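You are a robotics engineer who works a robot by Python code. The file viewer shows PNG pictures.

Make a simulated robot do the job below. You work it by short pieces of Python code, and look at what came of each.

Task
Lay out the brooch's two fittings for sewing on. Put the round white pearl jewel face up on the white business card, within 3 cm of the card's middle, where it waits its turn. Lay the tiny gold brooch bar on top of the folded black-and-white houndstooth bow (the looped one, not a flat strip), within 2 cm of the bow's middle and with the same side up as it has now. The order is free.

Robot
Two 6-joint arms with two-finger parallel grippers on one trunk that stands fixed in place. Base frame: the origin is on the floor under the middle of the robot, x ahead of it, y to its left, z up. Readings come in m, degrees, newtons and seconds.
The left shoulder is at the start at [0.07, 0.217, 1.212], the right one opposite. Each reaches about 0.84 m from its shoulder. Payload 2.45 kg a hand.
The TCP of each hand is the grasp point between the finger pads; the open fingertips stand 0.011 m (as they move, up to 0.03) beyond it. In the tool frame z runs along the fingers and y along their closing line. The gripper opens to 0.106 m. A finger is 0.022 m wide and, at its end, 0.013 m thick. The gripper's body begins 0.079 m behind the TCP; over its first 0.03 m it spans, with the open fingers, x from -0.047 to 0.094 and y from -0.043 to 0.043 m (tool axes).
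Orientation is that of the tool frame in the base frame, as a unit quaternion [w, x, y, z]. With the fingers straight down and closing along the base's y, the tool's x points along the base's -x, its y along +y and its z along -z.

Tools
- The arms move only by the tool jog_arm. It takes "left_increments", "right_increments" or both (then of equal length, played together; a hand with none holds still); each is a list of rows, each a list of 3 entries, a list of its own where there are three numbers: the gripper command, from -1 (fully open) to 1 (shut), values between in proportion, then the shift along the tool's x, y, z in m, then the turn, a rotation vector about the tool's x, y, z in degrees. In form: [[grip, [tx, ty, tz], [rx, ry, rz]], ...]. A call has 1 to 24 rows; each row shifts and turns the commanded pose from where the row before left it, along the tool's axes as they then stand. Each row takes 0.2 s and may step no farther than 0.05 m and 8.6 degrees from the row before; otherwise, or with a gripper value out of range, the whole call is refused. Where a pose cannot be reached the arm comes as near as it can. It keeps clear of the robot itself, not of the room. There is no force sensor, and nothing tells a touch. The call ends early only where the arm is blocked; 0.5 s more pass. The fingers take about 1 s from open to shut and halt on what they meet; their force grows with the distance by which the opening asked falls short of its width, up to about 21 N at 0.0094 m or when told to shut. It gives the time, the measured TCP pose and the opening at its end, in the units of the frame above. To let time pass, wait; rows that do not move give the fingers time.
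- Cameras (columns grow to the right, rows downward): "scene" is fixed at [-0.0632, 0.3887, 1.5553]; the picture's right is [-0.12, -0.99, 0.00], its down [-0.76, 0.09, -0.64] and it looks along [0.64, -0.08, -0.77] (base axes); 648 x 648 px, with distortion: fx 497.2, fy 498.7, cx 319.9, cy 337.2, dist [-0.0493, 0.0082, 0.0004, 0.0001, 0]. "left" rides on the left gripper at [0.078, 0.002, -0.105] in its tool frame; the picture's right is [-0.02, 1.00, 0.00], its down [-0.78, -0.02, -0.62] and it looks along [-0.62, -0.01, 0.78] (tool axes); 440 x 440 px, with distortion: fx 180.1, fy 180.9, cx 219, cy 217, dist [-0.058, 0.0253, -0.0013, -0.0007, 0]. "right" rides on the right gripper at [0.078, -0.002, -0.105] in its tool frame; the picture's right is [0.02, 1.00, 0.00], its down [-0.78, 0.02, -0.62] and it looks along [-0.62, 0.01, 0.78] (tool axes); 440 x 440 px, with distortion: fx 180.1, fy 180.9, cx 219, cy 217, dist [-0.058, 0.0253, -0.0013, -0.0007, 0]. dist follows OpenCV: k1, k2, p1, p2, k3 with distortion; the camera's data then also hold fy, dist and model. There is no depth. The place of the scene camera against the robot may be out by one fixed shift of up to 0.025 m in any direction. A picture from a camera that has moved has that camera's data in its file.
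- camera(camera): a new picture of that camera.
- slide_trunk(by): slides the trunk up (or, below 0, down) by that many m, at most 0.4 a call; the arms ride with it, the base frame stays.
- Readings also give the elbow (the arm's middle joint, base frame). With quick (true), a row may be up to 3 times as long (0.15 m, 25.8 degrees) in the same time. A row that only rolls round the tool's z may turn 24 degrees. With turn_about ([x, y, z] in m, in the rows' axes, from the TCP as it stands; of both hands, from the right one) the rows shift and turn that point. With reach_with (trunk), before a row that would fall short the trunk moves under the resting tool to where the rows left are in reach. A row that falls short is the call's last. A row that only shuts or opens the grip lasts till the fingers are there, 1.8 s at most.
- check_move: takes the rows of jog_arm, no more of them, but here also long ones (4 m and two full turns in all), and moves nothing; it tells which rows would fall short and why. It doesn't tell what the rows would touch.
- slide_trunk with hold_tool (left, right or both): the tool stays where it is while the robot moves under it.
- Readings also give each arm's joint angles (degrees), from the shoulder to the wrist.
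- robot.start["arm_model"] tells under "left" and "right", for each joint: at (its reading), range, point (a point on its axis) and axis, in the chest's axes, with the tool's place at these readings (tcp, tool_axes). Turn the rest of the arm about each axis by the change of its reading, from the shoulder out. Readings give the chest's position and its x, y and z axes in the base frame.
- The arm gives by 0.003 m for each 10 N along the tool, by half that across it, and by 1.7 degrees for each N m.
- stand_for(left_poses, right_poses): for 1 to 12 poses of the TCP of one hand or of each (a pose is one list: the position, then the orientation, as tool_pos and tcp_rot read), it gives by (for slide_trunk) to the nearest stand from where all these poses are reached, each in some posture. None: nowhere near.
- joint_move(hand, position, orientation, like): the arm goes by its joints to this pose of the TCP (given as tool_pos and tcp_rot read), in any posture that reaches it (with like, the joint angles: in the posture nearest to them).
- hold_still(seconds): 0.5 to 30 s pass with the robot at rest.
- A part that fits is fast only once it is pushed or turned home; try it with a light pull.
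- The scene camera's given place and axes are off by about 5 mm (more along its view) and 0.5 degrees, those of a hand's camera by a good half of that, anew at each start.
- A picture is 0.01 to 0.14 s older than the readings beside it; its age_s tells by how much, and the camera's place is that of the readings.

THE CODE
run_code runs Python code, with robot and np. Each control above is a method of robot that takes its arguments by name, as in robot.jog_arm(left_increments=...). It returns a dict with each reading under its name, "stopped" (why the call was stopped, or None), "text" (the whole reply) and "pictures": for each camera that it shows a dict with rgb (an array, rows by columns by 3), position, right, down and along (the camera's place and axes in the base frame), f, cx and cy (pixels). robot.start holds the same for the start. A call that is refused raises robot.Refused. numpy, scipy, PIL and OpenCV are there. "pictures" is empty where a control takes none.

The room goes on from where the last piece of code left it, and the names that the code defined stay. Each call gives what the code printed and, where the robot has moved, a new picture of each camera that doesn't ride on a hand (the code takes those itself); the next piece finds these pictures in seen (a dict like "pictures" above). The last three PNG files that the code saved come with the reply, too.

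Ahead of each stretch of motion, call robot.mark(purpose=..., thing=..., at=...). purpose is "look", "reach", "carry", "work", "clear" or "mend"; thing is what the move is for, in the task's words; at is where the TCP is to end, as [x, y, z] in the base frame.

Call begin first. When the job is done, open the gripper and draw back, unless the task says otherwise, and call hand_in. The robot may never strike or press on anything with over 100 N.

Request:
begin()

```text
The code runs in /workdir/runs/start0.
time_s: 0.0
left_tool_pos: [0.6399, 0.2172, 0.9657]
left_tcp_rot: [0.0, 0.001, 1.0, 0.0]
left_width: 0.1062
left_joint angles: [56.1, 0.0, 0.0, 59.9, -0.1, -115.9, -0.1]
left_elbow: [0.3322, 0.2182, 1.068]
right_tool_pos: [0.6402, -0.2164, 0.8999]
right_tcp_rot: [-0.001, 0.001, 1.0, 0.001]
right_width: 0.1059
right_joint angles: [51.2, 0.0, 0.0, 56.7, 0.0, -107.8, 0.0]
right_elbow: [0.3198, -0.2157, 1.0498]
trunk travel left (down, up): [-0.685, 0.255]
chest position: [0.0063, -0.001, 1.2123]
chest axes: [[1.0, 0.0, -0.0042], [0.0, 1.0, 0.0], [0.0042, 0.0, 1.0]]
at 0 s; pictures: scene
```

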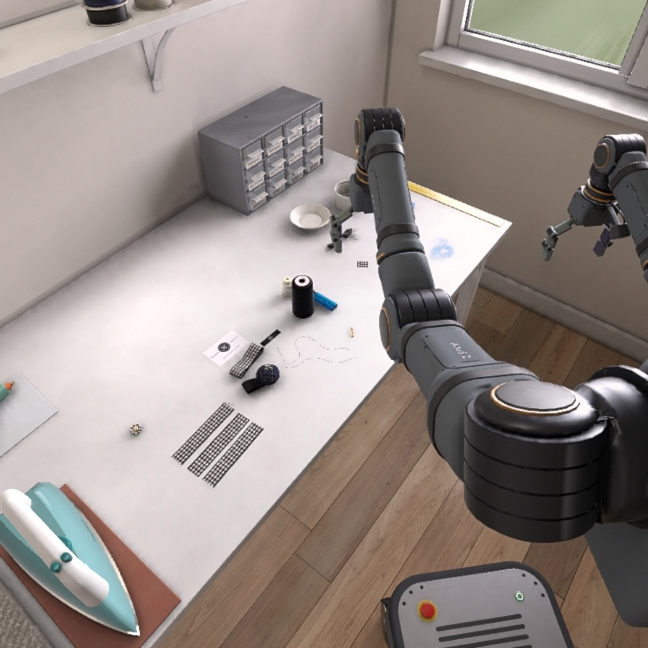

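```python
from PIL import Image
import cv2, json
print(robot.start.keys())
print(robot.start['text'] if 'text' in robot.start else '')
print(robot.start['arm_model'])
s=robot.start['pictures']['scene']
print({k:v for k,v in s.items() if k!='rgb'})
def crop(p,box,k,name):
    im=Image.fromarray(p['rgb']).crop(box); im=im.resize((im.width*k,im.height*k),Image.LANCZOS); im.save(name)
crop(s,(110,250,390,500),4,'sc.png')
L=robot.camera(camera='left')['pictures']['left']; R=robot.camera(camera='right')['pictures']['right']
print({k:v for k,v in L.items() if k!='rgb'})
crop(L,(0,0,440,440),2,'l.png');crop(R,(0,0,440,440),2,'r.png')
```

```text
dict_keys(['stopped', 'text', 'time_s', 'left_tool_pos', 'left_tcp_rot', 'left_width', 'left_joint angles', 'left_elbow', 'right_tool_pos', 'right_tcp_rot', 'right_width', 'right_joint angles', 'right_elbow', 'trunk travel left (down, up)', 'chest position', 'chest axes', 'pictures', 'arm_model'])
time_s: 0.0
left_tool_pos: [0.6399, 0.2172, 0.9657]
left_tcp_rot: [0.0, 0.001, 1.0, 0.0]
left_width: 0.1062
left_joint angles: [56.1, 0.0, 0.0, 59.9, -0.1, -115.9, -0.1]
left_elbow: [0.3322, 0.2182, 1.068]
right_tool_pos: [0.6402, -0.2164, 0.8999]
right_tcp_rot: [-0.001, 0.001, 1.0, 0.001]
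right_width: 0.1059
right_joint angles: [51.2, 0.0, 0.0, 56.7, 0.0, -107.8, 0.0]
right_elbow: [0.3198, -0.2157, 1.0498]
trunk travel left (down, up): [-0.685, 0.255]
chest position: [0.0063, -0.001, 1.2123]
chest axes: [[1.0, 0.0, -0.0042], [0.0, 1.0, 0.0], [0.0042, 0.0, 1.0]]
{'left': {'at': [56.13, -0.04, 0.0, 59.92, -0.07, -115.87, -0.07], 'range': [[-66.0, 170.0], [-23.0, 147.0], [0.0, 0.0], [2.0, 144.0], [-164.0, 164.0], [-115.0, 55.0], [-172.0, 172.0]], 'point': [[0.0649, 0.1476, 0.0007], [0.0649, 0.2166, 0.0007], [0.1392, 0.2166, -0.0487], [0.3291, 0.2165, -0.1395], [0.4347, 0.2164, -0.1203], [0.6312, 0.2163, -0.0232], [0.6316, 0.2164, -0.0782]], 'axis': [[0.0, -1.0, 0.0], [0.5539, 0.0, 0.8326], [0.0, 0.0, 0.0], [-0.0005, -1.0, 0.0003], [-0.8966, 0.0003, -0.4429], [0.0, -1.0, -0.0008], [-0.0074, -0.0008, 1.0]], 'slides': [False, False, False, False, False, False, False], 'tcp': [0.6328, 0.2165, -0.2402], 'tool_axes': [[-1.0, 0.0013, -0.0074], [0.0013, 1.0, 0.0008], [0.0074, 0.0008, -1.0]]}, 'right': {'at': [51.22, 0.0, 0.0, 56.72, 0.0, -107.76, 0.0], 'range': [[-66.0, 170.0], [-23.0, 147.0], [0.0, 0.0], [2.0, 144.0], [-164.0, 164.0], [-115.0, 55.0], [-172.0, 172.0]], 'point': [[0.0649, -0.1477, 0.0007], [0.0649, -0.2167, 0.0007], [0.1347, -0.2167, -0.0549], [0.3161, -0.2167, -0.1616], [0.4234, -0.2167, -0.1575], [0.6316, -0.2167, -0.0891], [0.6321, -0.2167, -0.1441]], 'axis': [[0.0, -1.0, 0.0], [-0.623, 0.0, -0.7822], [0.0, 0.0, 0.0], [0.0, -1.0, 0.0], [0.9501, 0.0, 0.312], [0.0, -1.0, 0.0], [0.0074, 0.0, -1.0]], 'slides': [False, False, False, False, False, False, False], 'tcp': [0.6332, -0.2167, -0.3061], 'tool_axes': [[-1.0, 0.0, -0.0074], [0.0, 1.0, 0.0], [0.0074, 0.0, -1.0]]}}
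{'position': array([-0.0632,  0.3887,  1.5553]), 'right': array([-0.1181, -0.993 ,  0.    ]), 'down': array([-0.7597,  0.0904, -0.6439]), 'along': array([ 0.6394, -0.0761, -0.7651]), 'f': 497.2, 'cx': 319.9, 'cy': 337.2, 'fy': 498.7, 'dist': array([-0.0493,  0.0082,  0.0004,  0.0001,  0.    ]), 'model': 'radial', 'age_s': 0.086}
{'position': array([0.5642, 0.2183, 1.0715]), 'right': array([0.0223, 0.9997, 0.001 ]), 'down': array([ 0.7836, -0.0181,  0.621 ]), 'along': array([ 0.6208, -0.013 , -0.7839]), 'f': 180.1, 'cx': 219.0, 'cy': 217.0, 'fy': 180.9, 'dist': array([-0.058 ,  0.0253, -0.0013, -0.0007,  0.    ]), 'model': 'radial', 'age_s': 0.082}
at 0 s; pictures: sc.png, l.png, r.png
```

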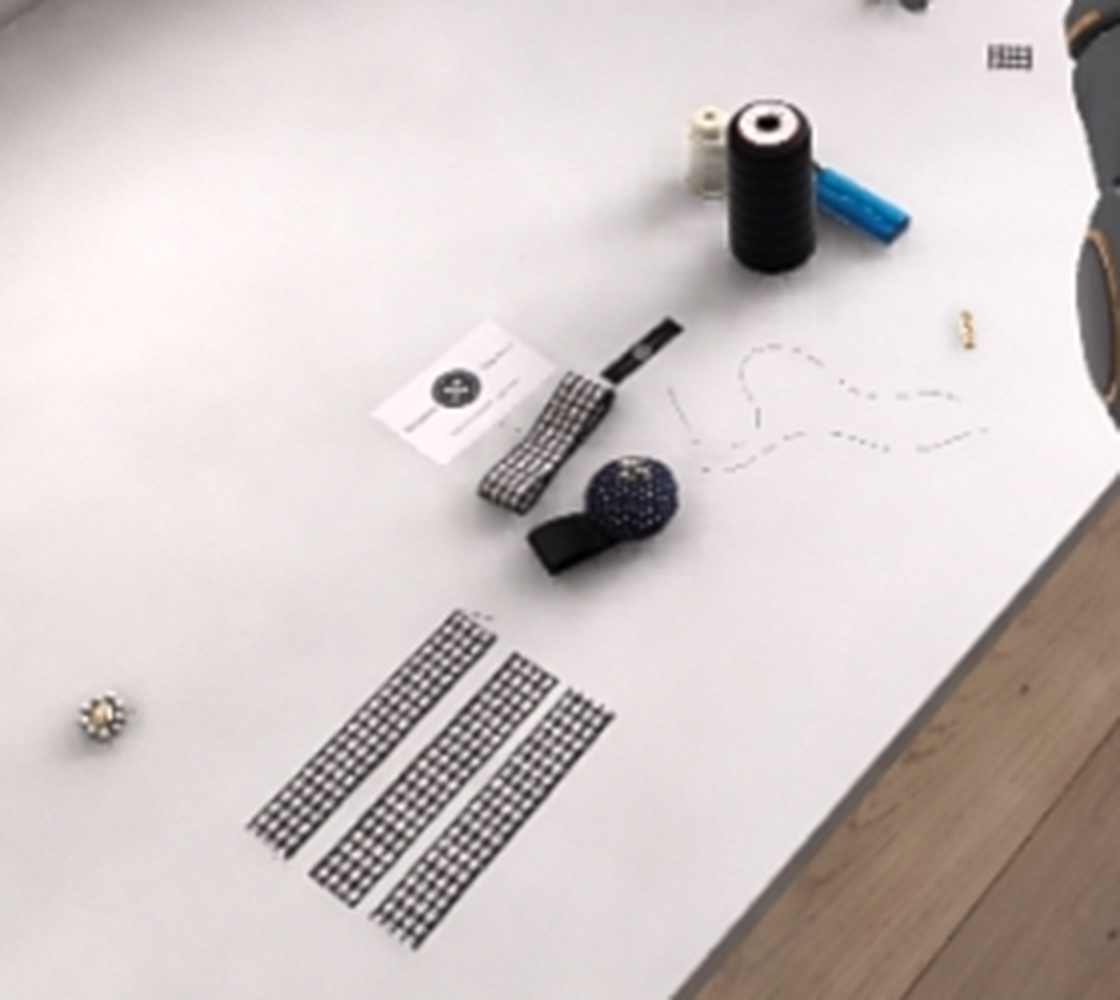

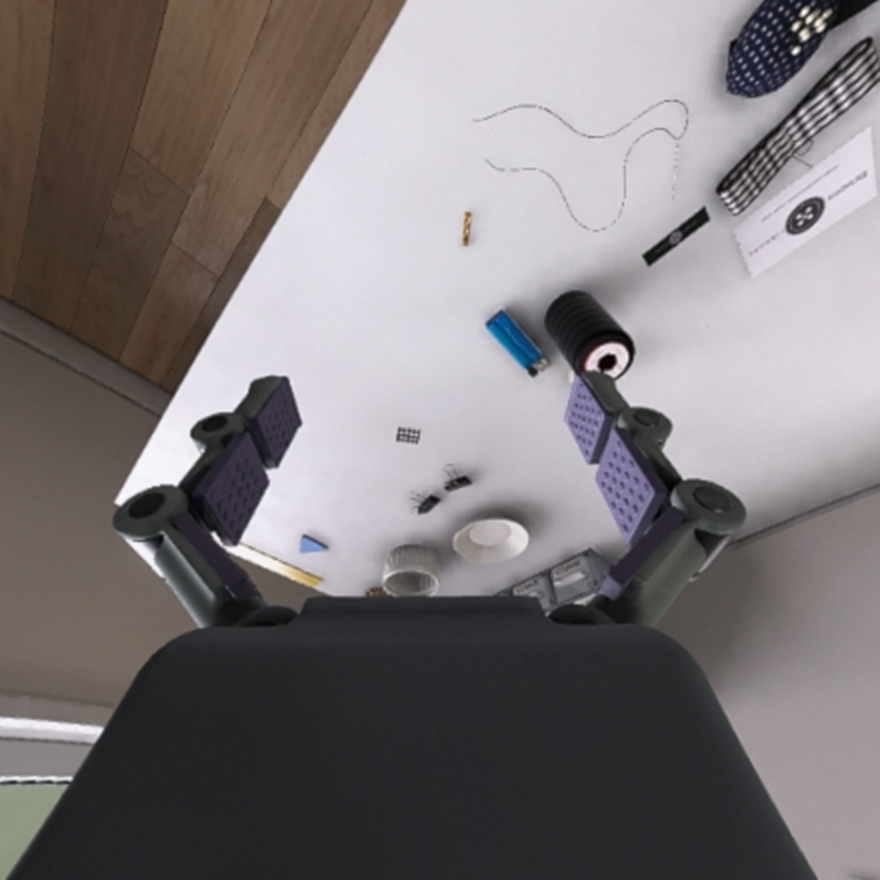

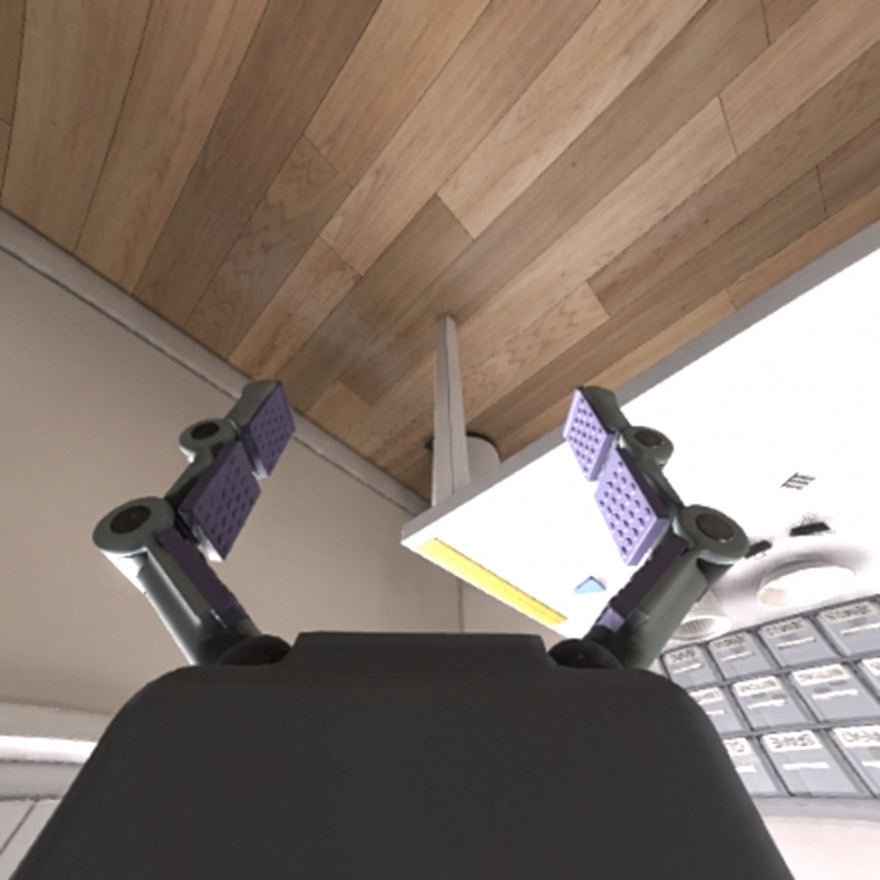

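```python
from scipy.spatial.transform import Rotation as Rot
def K(p): return np.array([[p['f'],0,p['cx']],[0,p['fy'],p['cy']],[0,0,1.]])
def ray(p,u,v):
    n=cv2.undistortPointsIter(np.array([[[u,v]]],float),K(p),np.array(p['dist'],float),None,None,(3,100,1e-9))[0,0]
    d=n[0]*p['right']+n[1]*p['down']+p['along']; return np.array(p['position']),d/np.linalg.norm(d)
def onz(p,u,v,z):
    o,d=ray(p,u,v); return o+d*(z-o[2])/d[2]
def tri(*obs):
    A=np.zeros((3,3));b=np.zeros(3);rs=[]
    for p,u,v in obs:
        o,d=ray(p,u,v);M=np.eye(3)-np.outer(d,d);A+=M;b+=M@o;rs.append((o,M))
    x=np.linalg.solve(A,b);return x,[round(float(np.linalg.norm(M@(x-o))),4) for o,M in rs]
def proj(p,X):
    d=np.array(X)-p['position'];c=np.array([d@p['right'],d@p['down'],d@p['along']])
    return cv2.projectPoints(c.reshape(1,3),np.zeros(3),np.zeros(3),K(p),np.array(p['dist'],float))[0][0,0]
np.set_printoptions(precision=4,suppress=True)
S=lambda x,y:(s,(x+.5)/4-.5+110,(y+.5)/4-.5+250)
LL=lambda x,y:(L,(x+.5)/2-.5,(y+.5)/2-.5)
for n,a,b in [('bar',S(967,329),LL(467,229)),('patch',S(1010,57),LL(408,435)),('logo',S(455,388),LL(805,215)),('label',S(643,350),LL(676,237)),('spool top',S(768,122),LL(610,361)),('card c',S(489,319),LL(752,277)),('card c',S(444,465),LL(870,126)),('thread end',S(988,430),LL(473,122))]:
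    print(n,*tri(a,b))
print(tri(LL(408,435),(R,797/2,481/2)), tri(S(1010,57),(R,797/2,481/2)))
crop(s,(120,414,152,446),20,'a.png')
crop(L,(215,95,255,135),16,'b.png')
crop(L,(320,0,440,150),7,'c.png')
```

```text
bar [0.6117 0.2405 0.7554] [0.0006, 0.0006]
patch [0.8052 0.1826 0.7688] [0.0024, 0.0024]
logo [0.6086 0.511  0.747 ] [0.0019, 0.0019]
label [0.6208 0.4118 0.7502] [0.0014, 0.0014]
spool top [0.6817 0.3365 0.848 ] [0.0023, 0.0023]
card c [0.6537 0.493  0.748 ] [0.0018, 0.0018]
card c [0.5593 0.5168 0.748 ] [0.0008, 0.0008]
thread end [0.5466 0.2417 0.7525] [0.0011, 0.0011]
(array([0.828 , 0.1768, 0.7413]), [0.0019, 0.0019]) (array([0.832 , 0.1783, 0.7429]), [0.0021, 0.0021])
at 0 s; pictures: a.png, b.png, c.png
```

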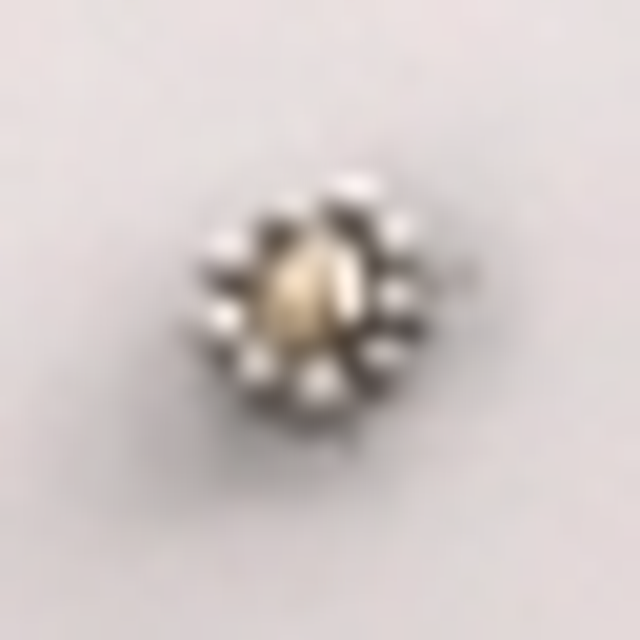

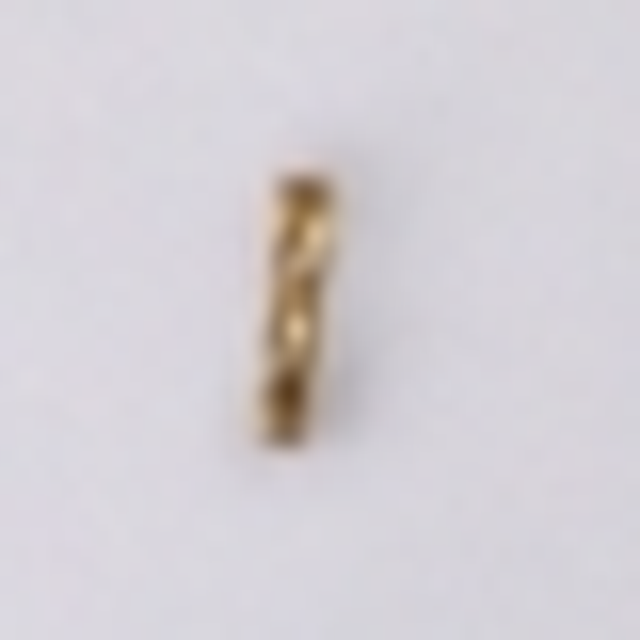

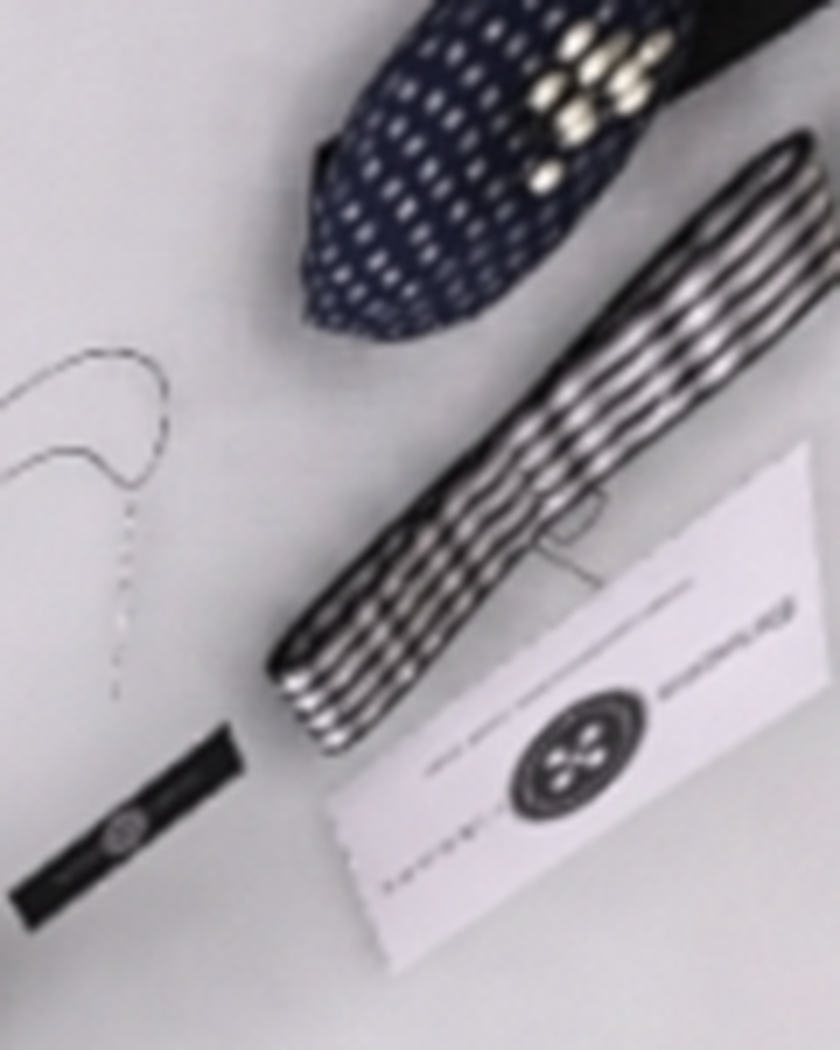

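```python
z0=0.748
print('jewel',onz(s,135.3,429,z0+.006))
print('jewel dia',np.linalg.norm(onz(s,129,429,z0)-onz(s,142,429,z0)))
print('bar ends',onz(L,215+304/16-.5,95+173/16-.5,z0),onz(L,215+283/16-.5,95+448/16-.5,z0))
print('bar width',np.linalg.norm(onz(L,215+272/16-.5,95+300/16-.5,z0)-onz(L,215+322/16-.5,95+300/16-.5,z0)))
def topmap(p,z,x0,x1,y0,y1,res,name=None):
    xs=np.arange(x1,x0,-res);ys=np.arange(y1,y0,-res)
    X,Y=np.meshgrid(xs,ys,indexing='ij');P=np.stack([X,Y,np.full_like(X,z)],-1).reshape(-1,3)-p['position']
    c=np.stack([P@p['right'],P@p['down'],P@p['along']],-1)
    a=c[:,0]/c[:,2];b=c[:,1]/c[:,2];r2=a*a+b*b;k1,k2,p1,p2,k3=p['dist']
    f=1+k1*r2+k2*r2*r2+k3*r2**3
    u=(a*f+2*p1*a*b+p2*(r2+2*a*a))*p['f']+p['cx'];v=(b*f+p1*(r2+2*b*b)+2*p2*a*b)*p['fy']+p['cy']
    u[c[:,2]<=0]=-9
    im=cv2.remap(p['rgb'],u.reshape(X.shape).astype(np.float32),v.reshape(X.shape).astype(np.float32),cv2.INTER_CUBIC)
    im=np.ascontiguousarray(im)
    step=0.05 if (x1-x0)>0.15 else 0.01
    for x in np.arange(np.ceil(x0/step)*step,x1,step):
        r=int(round((x1-x)/res));cv2.line(im,(0,r),(14,r),(255,0,0),1);cv2.putText(im,'%.2f'%x,(16,r+4),0,.4,(255,0,0),1)
        for y in np.arange(np.ceil(y0/step)*step,y1,step):
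            cv2.circle(im,(int(round((y1-y)/res)),r),1,(0,160,0),-1)
    for y in np.arange(np.ceil(y0/step)*step,y1,step):
        r=int(round((y1-y)/res));cv2.line(im,(r,0),(r,14),(255,0,0),1);cv2.putText(im,'%.2f'%y,(r-14,26),0,.4,(255,0,0),1)
    if name: Image.fromarray(im).save(name)
    return im
topmap(s,z0,0.3,0.85,0.1,0.85,0.0007,'a.png');topmap(L,z0,0.3,0.85,0.1,0.85,0.0007,'b.png')
```

```text
jewel [0.4284 0.6717 0.754 ]
jewel dia 0.024344698785191323
bar ends [0.6002 0.2405 0.748 ] [0.6247 0.2389 0.748 ]
bar width 0.0049815896726306845
at 0 s; pictures: a.png, b.png
```

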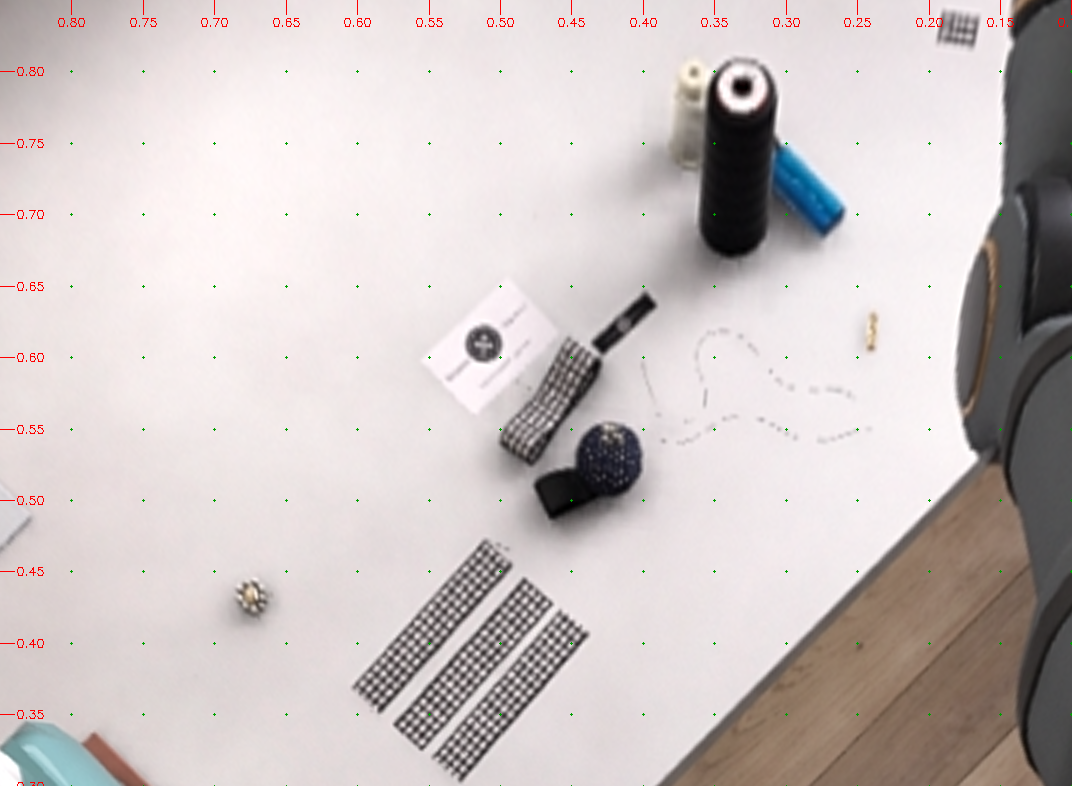

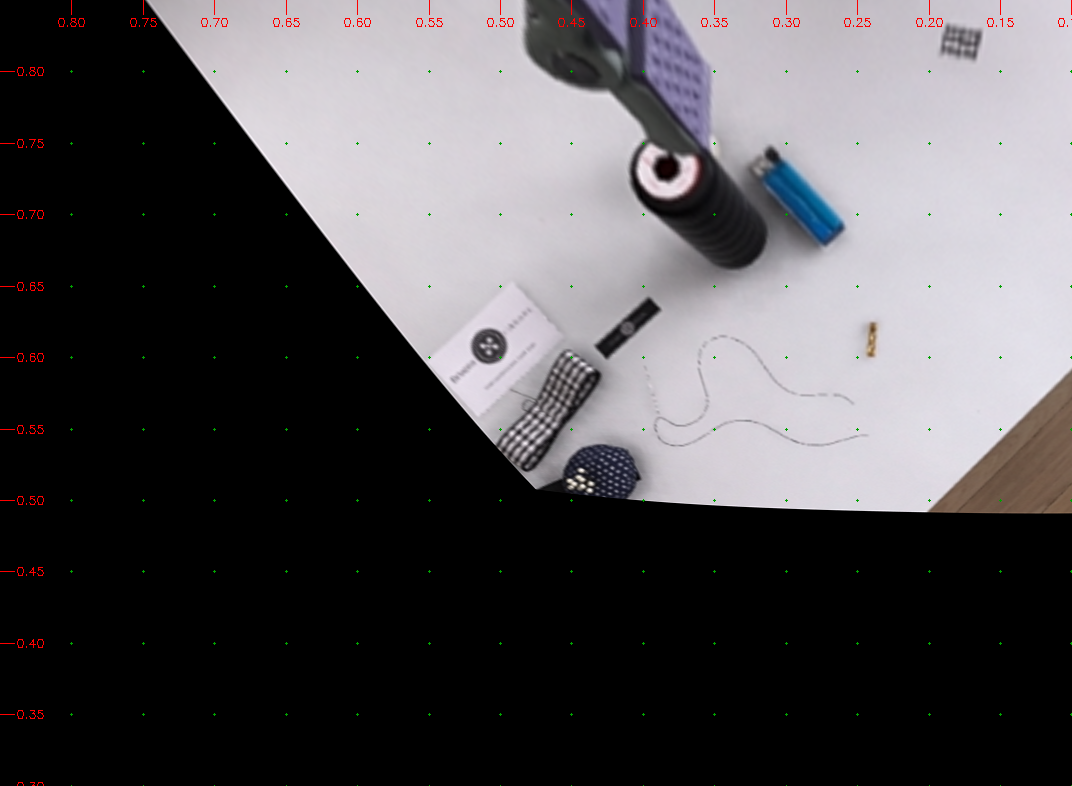

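```python
def Rq(q): return Rot.from_quat([q[1],q[2],q[3],q[0]])
def qR(R): q=R.as_quat(); return [float(q[3]),float(q[0]),float(q[1]),float(q[2])]
st=robot.start
P0=np.array(st['left_tool_pos']);R0=Rq(st['left_tcp_rot'])
rr=robot.camera(camera='left');print(rr.keys()); print(rr['text'])
def intool(p,P,R):
    q=dict(p);Ri=R.inv()
    q['position']=Ri.apply(p['position']-P)
    for k in('right','down','along'): q[k]=Ri.apply(p[k])
    return q
Lt=intool(L,P0,R0);print({k:Lt[k] for k in('position','right','down','along')})
for y in(-.053,.053):
    for x in(.011,-.011): print(x,y,proj(Lt,[x,y,0.011]))
ims=[robot.camera(camera='left')['pictures']['left']['rgb'].astype(float) for i in range(6)]
La=dict(L);La['rgb']=np.mean(ims,0).astype(np.uint8)
def gcrop(p,box,k,name,gamma=1,step=5):
    a=(255*(p['rgb']/255.)**gamma).astype(np.uint8)
    im=np.array(Image.fromarray(a).crop(box).resize(((box[2]-box[0])*k,(box[3]-box[1])*k),Image.BICUBIC))
    for u in range(box[0],box[2]):
        if u%step==0:
            X=int((u-box[0]+.5)*k);cv2.line(im,(X,0),(X,8),(255,0,0),1)
            if u%(2*step)==0: cv2.putText(im,str(u),(X-12,20),0,.4,(255,0,0),1)
    for v in range(box[1],box[3]):
        if v%step==0:
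            Y=int((v-box[1]+.5)*k);cv2.line(im,(0,Y),(8,Y),(255,0,0),1)
            if v%(2*step)==0: cv2.putText(im,str(v),(10,Y+4),0,.4,(255,0,0),1)
    Image.fromarray(im).save(name)
gcrop(La,(85,180,165,280),10,'a.png',.6);gcrop(La,(270,180,350,280),10,'b.png',.6)
```

```text
dict_keys(['stopped', 'text', 'taken', 'pictures'])
taken
{'position': array([ 0.0757,  0.0009, -0.1058]), 'right': array([-0.0203,  0.9997, -0.001 ]), 'down': array([-0.7836, -0.0165, -0.621 ]), 'along': array([-0.6208, -0.0118,  0.7839])}
0.011 -0.053 [147.8525 188.5935]
-0.011 -0.053 [154.9066 212.4179]
0.011 0.053 [291.3336 185.9755]
-0.011 0.053 [285.2288 210.211 ]
at 0 s; pictures: a.png, b.png
```

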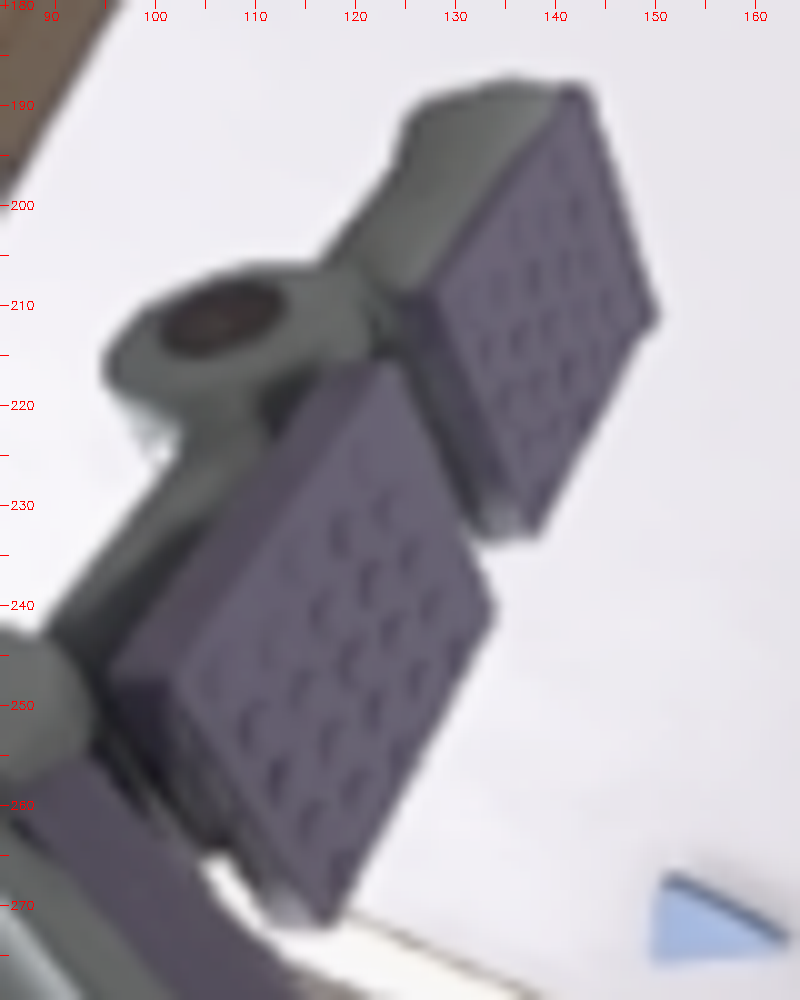

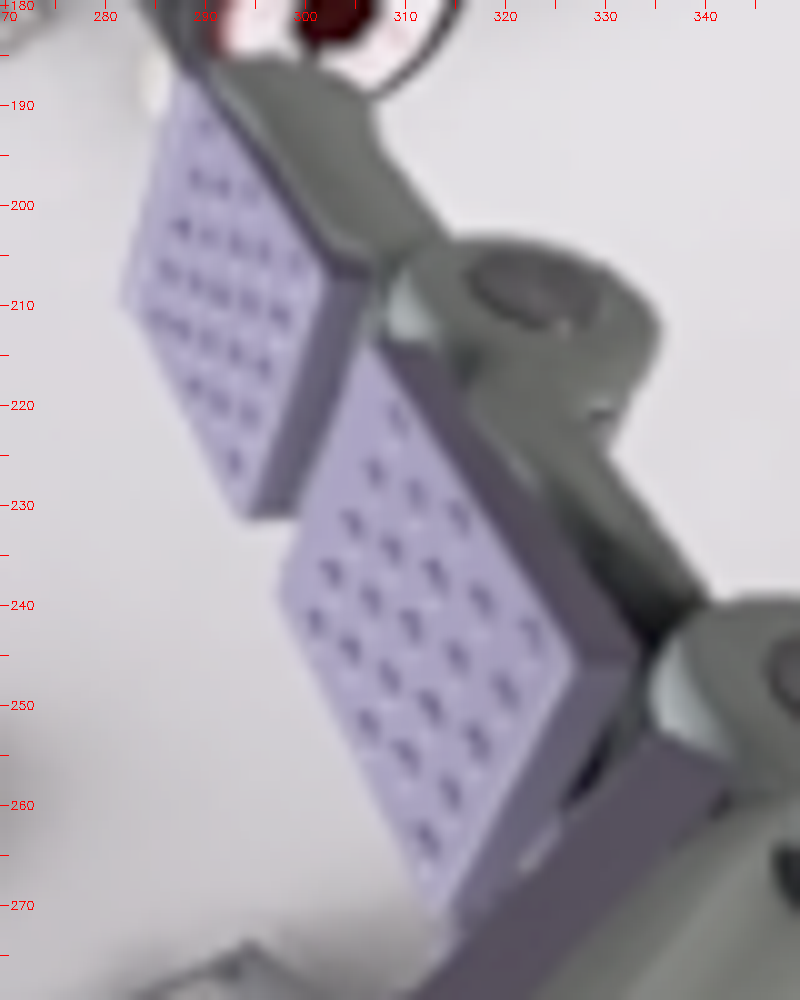

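```python
Rdown=Rq([0,0,1,0])
def Ry(yaw): return Rot.from_euler('z',yaw,degrees=True)*Rdown
def gw(w): return float(np.clip(1-2*w/0.106,-1,1))
cur={'P':P0.copy(),'R':R0,'g':-1.0}
last=dict(st)
def rows_from(poses,P=None,R=None):
    P=cur['P'] if P is None else P; R=cur['R'] if R is None else R
    rows=[]
    for p,r,g in poses:
        t=R.inv().apply(np.array(p)-P);w=(R.inv()*r).as_rotvec(degrees=True)
        rows.append([float(g),[float(x) for x in t],[float(x) for x in w]]);P=np.array(p);R=r
    return rows
def ease(n):
    t=np.arange(1,n+1)/n; return .5-.5*np.cos(np.pi*t)
def line(P,R,g,n,gfast=None):
    out=[];d=(R*cur['R'].inv()).as_rotvec()
    for i,a in enumerate(ease(n)):
        ga=min(1,(i+1)/(gfast or n))
        out.append((cur['P']+a*(np.array(P)-cur['P']),Rot.from_rotvec(d*a)*cur['R'],cur['g']+ga*(g-cur['g'])))
    return out
def run(poses):
    global last
    r=robot.jog_arm(left_increments=rows_from(poses));last=r
    cur['P']=np.array(r['left_tool_pos']);cur['R']=Rq(r['left_tcp_rot']);cur['g']=poses[-1][2]
    print('t',r['time_s'],'stopped',r['stopped'],'pos',cur['P'],'err',cur['P']-poses[-1][0],'roterr',(cur['R']*poses[-1][1].inv()).as_rotvec(degrees=True),'w',r['left_width'],'j',r['left_joint angles'],'chest',r['chest position'])
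    return r
def snap(n=5,cam='left'):
    ps=[robot.camera(camera=cam)['pictures'][cam] for i in range(n+1)][1:]
    p=dict(ps[-1]);p['rgb']=np.mean([q['rgb'] for q in ps],0).round().astype(np.uint8)
    p['P']=cur['P'].copy();p['R']=cur['R'];p['w']=last['left_width'];return p
La['P']=P0;La['R']=R0;La['w']=0.1062
tgt=np.array([0.6125,0.2425,0.845])
pl=line(tgt,Ry(-3.7),gw(0.022),6,gfast=5)
print(robot.check_move(left_increments=rows_from(pl+[(np.array([0.6125,0.2425,0.775]),Ry(-3.7),.6)]))['text'])
robot.mark(purpose='reach',thing='tiny gold brooch bar',at=[0.6125,0.2425,0.778])
r=run(pl);print(r['text'])
L1=snap();crop(L1,(0,0,440,440),2,'l.png');gcrop(L1,(170,110,270,230),9,'a.png',.7)
```

```text
every row is in reach
t 2.5 stopped None pos [0.6125 0.2436 0.8449] err [ 0.      0.0011 -0.0001] roterr [-0.1108  0.1182  0.3778] w 0.0222 j [41.8, 3.2, 0.0, 63.2, 2.5, -104.9, -4.9] chest [0.0061, -0.0009, 1.2123]
time_s: 2.5
left_tool_pos: [0.6125, 0.2436, 0.8449]
left_tcp_rot: [-0.001, 0.029, 1.0, -0.001]
left_width: 0.0222
left_joint angles: [41.8, 3.2, 0.0, 63.2, 2.5, -104.9, -4.9]
left_elbow: [0.29, 0.2345, 1.0108]
right_tool_pos: [0.6403, -0.2163, 0.8997]
right_tcp_rot: [-0.001, 0.001, 1.0, 0.001]
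right_width: 0.1059
right_joint angles: [51.4, 0.0, 0.0, 56.4, 0.0, -107.7, 0.0]
right_elbow: [0.3208, -0.221, 1.0504]
left joints allow a turn about the tool's z of: [160.0, -170.0]
trunk travel left (down, up): [-0.685, 0.255]
chest position: [0.0061, -0.0009, 1.2123]
chest axes: [[1.0, 0.0, -0.004], [0.0, 1.0, -0.0001], [0.004, 0.0001, 1.0]]
at 2 s; pictures: scene, l.png, a.png
```

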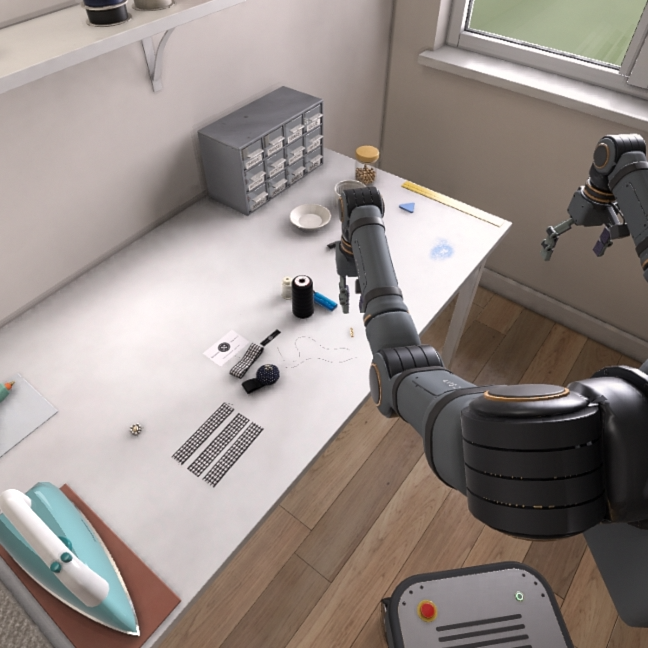

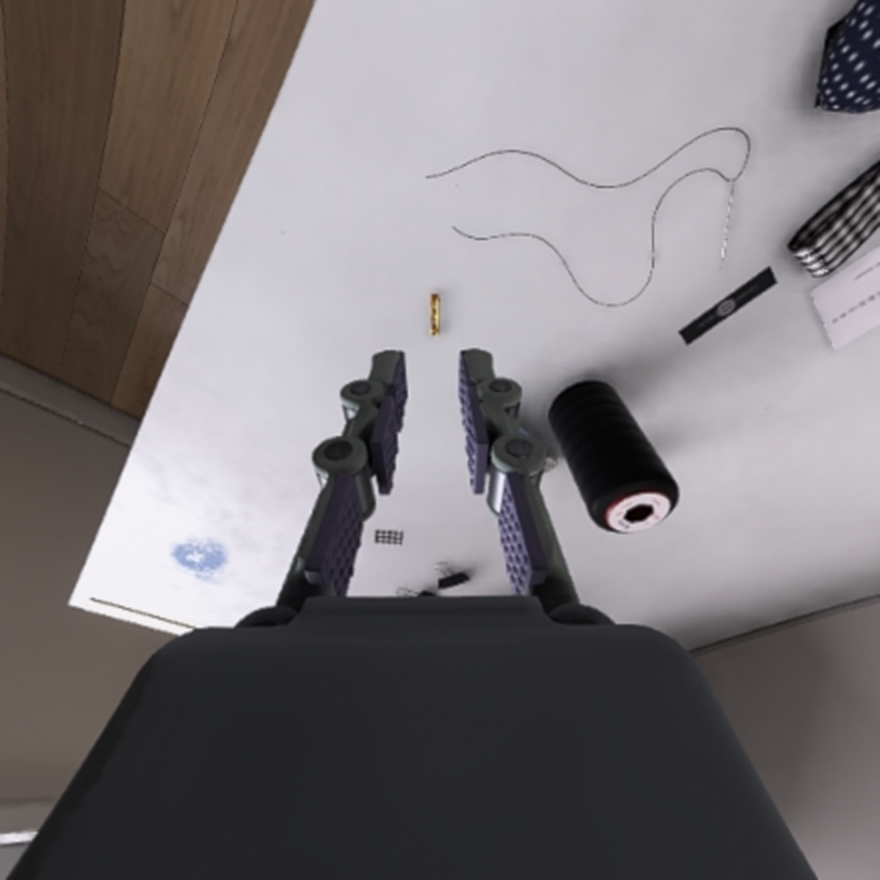

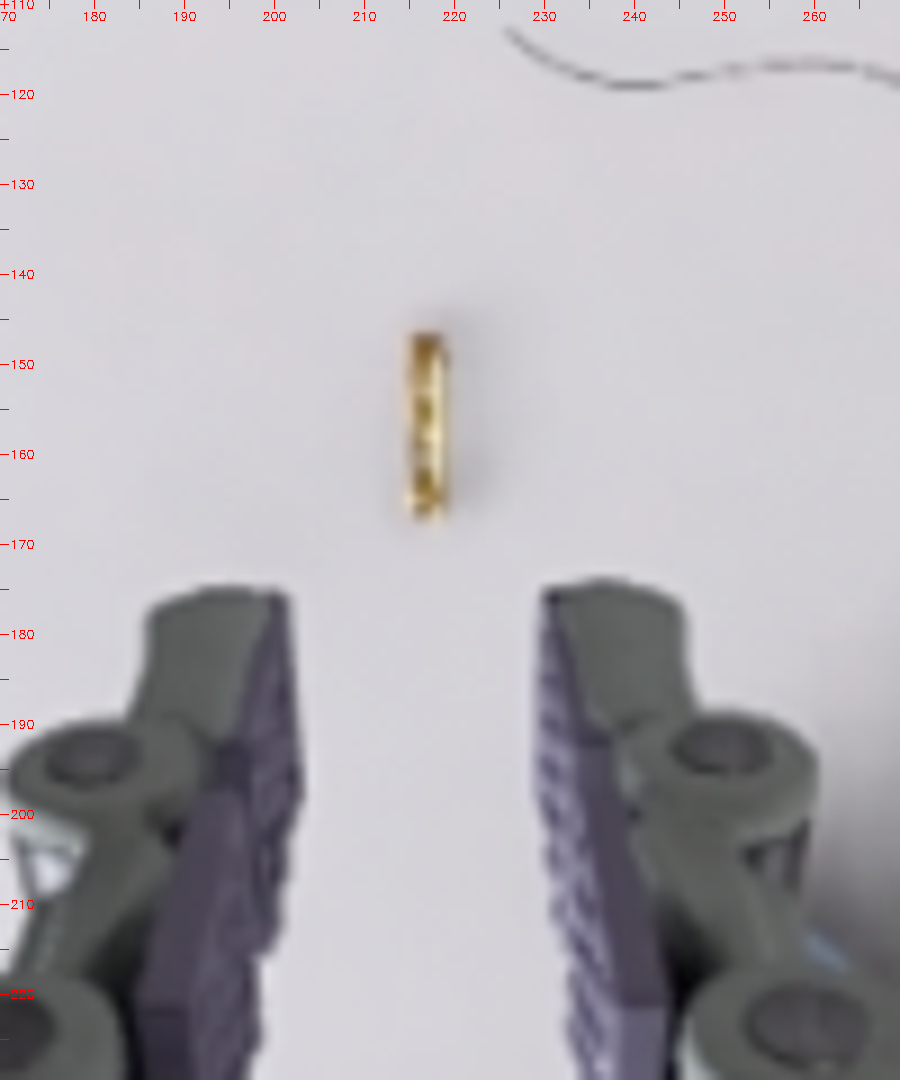

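```python
def rawmap(p,z,x0,x1,y0,y1,res):
    xs=np.arange(x1,x0,-res);ys=np.arange(y1,y0,-res)
    X,Y=np.meshgrid(xs,ys,indexing='ij');P=np.stack([X,Y,np.full_like(X,z)],-1).reshape(-1,3)-p['position']
    c=np.stack([P@p['right'],P@p['down'],P@p['along']],-1)
    a=c[:,0]/c[:,2];b=c[:,1]/c[:,2];r2=a*a+b*b;k1,k2,p1,p2,k3=p['dist']
    f=1+k1*r2+k2*r2*r2+k3*r2**3
    u=(a*f+2*p1*a*b+p2*(r2+2*a*a))*p['f']+p['cx'];v=(b*f+p1*(r2+2*b*b)+2*p2*a*b)*p['fy']+p['cy']
    g=cv2.cvtColor(p['rgb'],cv2.COLOR_RGB2GRAY).astype(np.float32)
    return cv2.remap(g,u.reshape(X.shape).astype(np.float32),v.reshape(X.shape).astype(np.float32),cv2.INTER_CUBIC)
def hp(a,s1=2,s2=12): return cv2.GaussianBlur(a,(0,0),s1)-cv2.GaussianBlur(a,(0,0),s2)
def zscan(pa,pb,box,zs=np.arange(0.73,0.77,0.0005),res=0.0004):
    sc=[]
    for z in zs:
        a=hp(rawmap(pa,z,*box,res));b=hp(rawmap(pb,z,*box,res));sc.append((a*b).sum()/np.sqrt((a*a).sum()*(b*b).sum()))
    i=int(np.argmax(sc));return round(float(zs[i]),4),round(float(sc[i]),3)
for n,box in [('thread',(0.53,0.625,0.25,0.40)),('thread2',(0.53,0.59,0.23,0.32)),('label',(0.607,0.65,0.38,0.43)),('patch',(0.80,0.85,0.155,0.2)),('bar',(0.59,0.635,0.22,0.26))]:
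    print(n,zscan(La,L1,box))
L1t=intool(L1,L1['P'],L1['R']);print({k:L1t[k] for k in('position','right','down','along')})
def onx(p,u,v,x):
    o,d=ray(p,u,v);return o+d*(x-o[0])/d[0]
for (u,v,x) in [(143.5,188,.011),(150.5,211.3,-.011),(287.5,186.3,.011),(281.5,209.5,-.011)]: print('open',onx(Lt,u,v,x))
for (u,v,x) in [(201.5,175.2,.011),(203.3,197.5,-.011),(229.6,175,.011),(228.7,197,-.011)]: print('22',onx(L1t,u,v,x))
for z in(0.748,0.752): print(onz(L1,217,146.3,z),onz(L1,216.8,167.2,z))
```

```text
thread (0.7375, 0.907)
thread2 (0.736, 0.936)
label (0.739, 0.99)
patch (0.7395, 0.863)
bar (0.7385, 0.877)
{'position': array([ 0.0762,  0.0015, -0.1073]), 'right': array([-0.0241,  0.9997, -0.0006]), 'down': array([-0.7829, -0.0193, -0.6219]), 'along': array([-0.6217, -0.0146,  0.7831])}
open [ 0.011  -0.0566  0.0121]
open [-0.011  -0.0571  0.0127]
open [0.011  0.05   0.0106]
open [-0.011   0.0502  0.0121]
22 [ 0.011  -0.0145  0.0308]
22 [-0.011  -0.0148  0.0313]
22 [0.011  0.0087 0.03  ]
22 [-0.011   0.0082  0.0313]
[0.5982 0.2421 0.748 ] [0.6225 0.2397 0.748 ]
[0.597  0.2423 0.752 ] [0.6208 0.2399 0.752 ]
at 2 s; pictures: none, as the robot has not moved
```

```python
r=run(line([0.6125,0.2436,0.787],Ry(-5),gw(0.022),4))
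L2=snap();crop(L2,(0,0,440,440),2,'l.png');gcrop(L2,(175,130,255,220),11,'a.png',.8)
L2t=intool(L2,L2['P'],L2['R']);print({k:L2t[k] for k in('position','right','down','along')})
for n,box in [('thread',(0.53,0.625,0.25,0.40)),('thread2',(0.53,0.59,0.23,0.32)),('label',(0.607,0.65,0.38,0.43)),('bar',(0.595,0.627,0.23,0.25))]:
    print(n,zscan(La,L2,box),zscan(L1,L2,box))
```

```text
t 3.7 stopped None pos [0.6117 0.2403 0.7881] err [-0.0008 -0.0033  0.0011] roterr [-0.1195 -0.1095 -0.3872] w 0.0222 j [40.2, 2.9, 0.0, 55.7, 2.3, -95.7, -7.0] chest [0.006, -0.0008, 1.2124]
{'position': array([ 0.078 ,  0.0039, -0.1056]), 'right': array([-0.0221,  0.9997,  0.0001]), 'down': array([-0.7847, -0.0173, -0.6197]), 'along': array([-0.6195, -0.0139,  0.7848])}
thread (0.73, 0.314) (0.73, 0.278)
thread2 (0.73, 0.699) (0.73, 0.431)
label (0.736, 0.942) (0.7325, 0.945)
bar (0.732, 0.757) (0.73, 0.807)
at 4 s; pictures: scene, l.png, a.png
```

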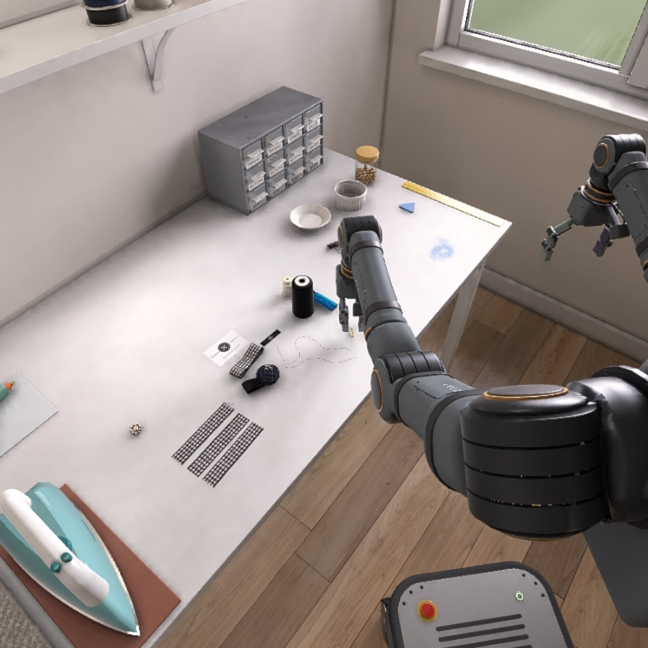

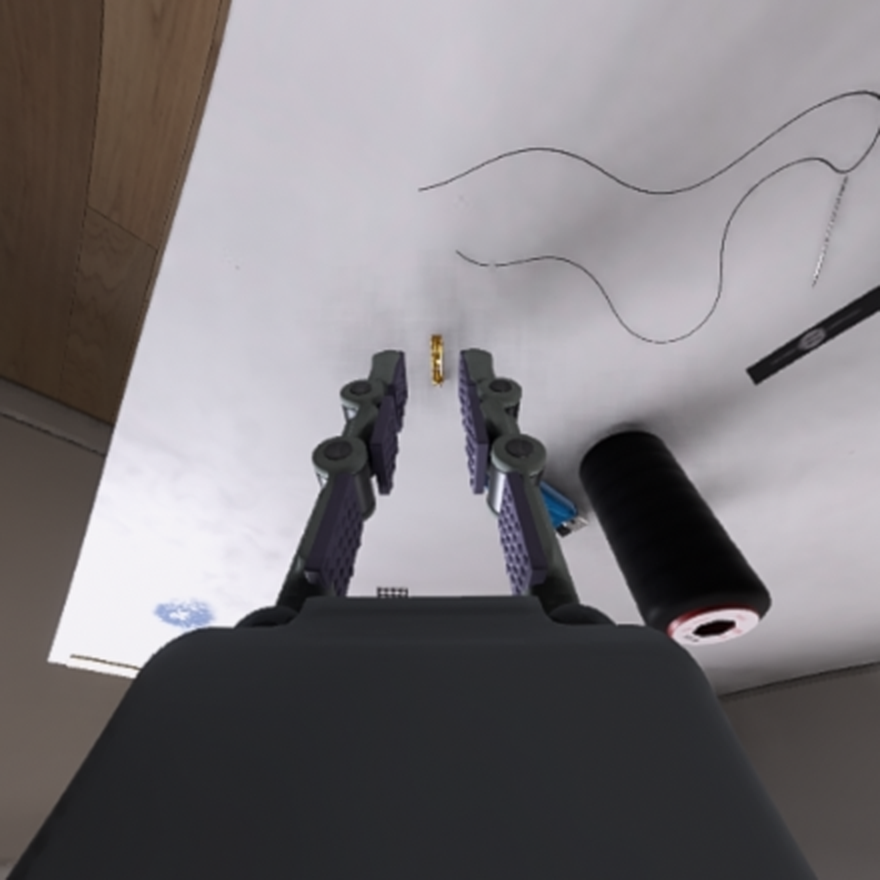

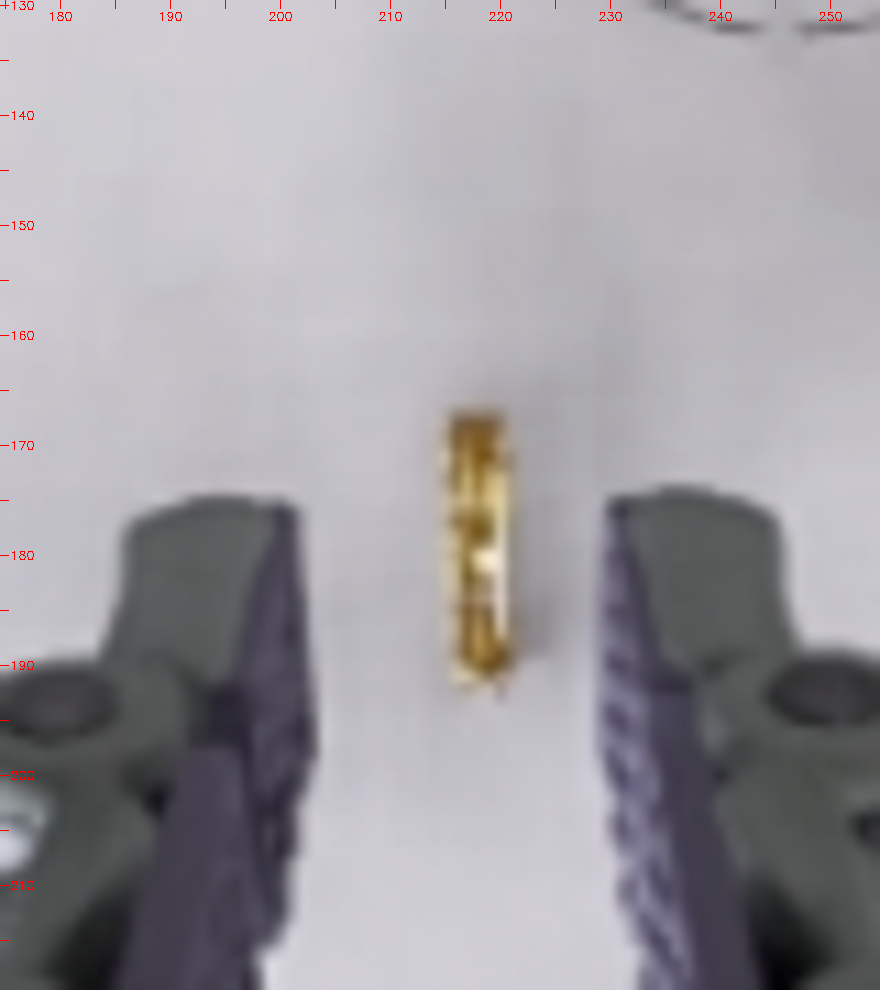

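```python
from scipy.optimize import least_squares
from scipy.ndimage import map_coordinates
def camR(p): 
    M=np.stack([p['right'],p['down'],p['along']],1);return Rot.from_matrix(M)
def projm(pos,Rc,p,X):
    c=Rc.inv().apply(X-pos);a=c[:,0]/c[:,2];b=c[:,1]/c[:,2];r2=a*a+b*b;k1,k2,p1,p2,k3=p['dist']
    f=1+k1*r2+k2*r2*r2+k3*r2**3
    return np.stack([(a*f+2*p1*a*b+p2*(r2+2*a*a))*p['f']+p['cx'],(b*f+p1*(r2+2*b*b)+2*p2*a*b)*p['fy']+p['cy']],1)
def match(pa,pb,c,z,h=0.014,srch=0.008,res=0.0002):
    A=hp(rawmap(pa,z,c[0]-h,c[0]+h,c[1]-h,c[1]+h,res),4,14)
    H=h+srch
    B=hp(rawmap(pb,z,c[0]-H,c[0]+H,c[1]-H,c[1]+H,res),4,14)
    m=cv2.matchTemplate(B,A,cv2.TM_CCOEFF_NORMED);i,j=np.unravel_index(np.argmax(m),m.shape)
    cb=np.array([c[0]+srch-i*res,c[1]+srch-j*res,z])
    return proj(pb,cb),float(m[i,j]),cb[:2]-np.array(c[:2])
zt=0.737
topmap(La,zt,0.5,0.70,0.2,0.47,0.0003,'a.png');topmap(L1,zt,0.5,0.70,0.2,0.47,0.0003,'b.png');topmap(L2,zt,0.5,0.70,0.2,0.47,0.0003,'c.png');
for p in (La,L1,L2): print(p['position'],p['P'],camR(p).as_euler('xyz',degrees=True))
```

```text
[0.5642 0.2183 1.0715] [0.6399 0.2172 0.9657] [141.6138  -0.0587  88.7233]
[0.5367 0.2497 0.9523] [0.6125 0.2436 0.8449] [141.6548   0.0869  85.295 ]
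[0.5342 0.2517 0.8935] [0.6117 0.2403 0.7881] [141.5831   0.1148  83.3433]
at 4 s; pictures: a.png, b.png, c.png
```

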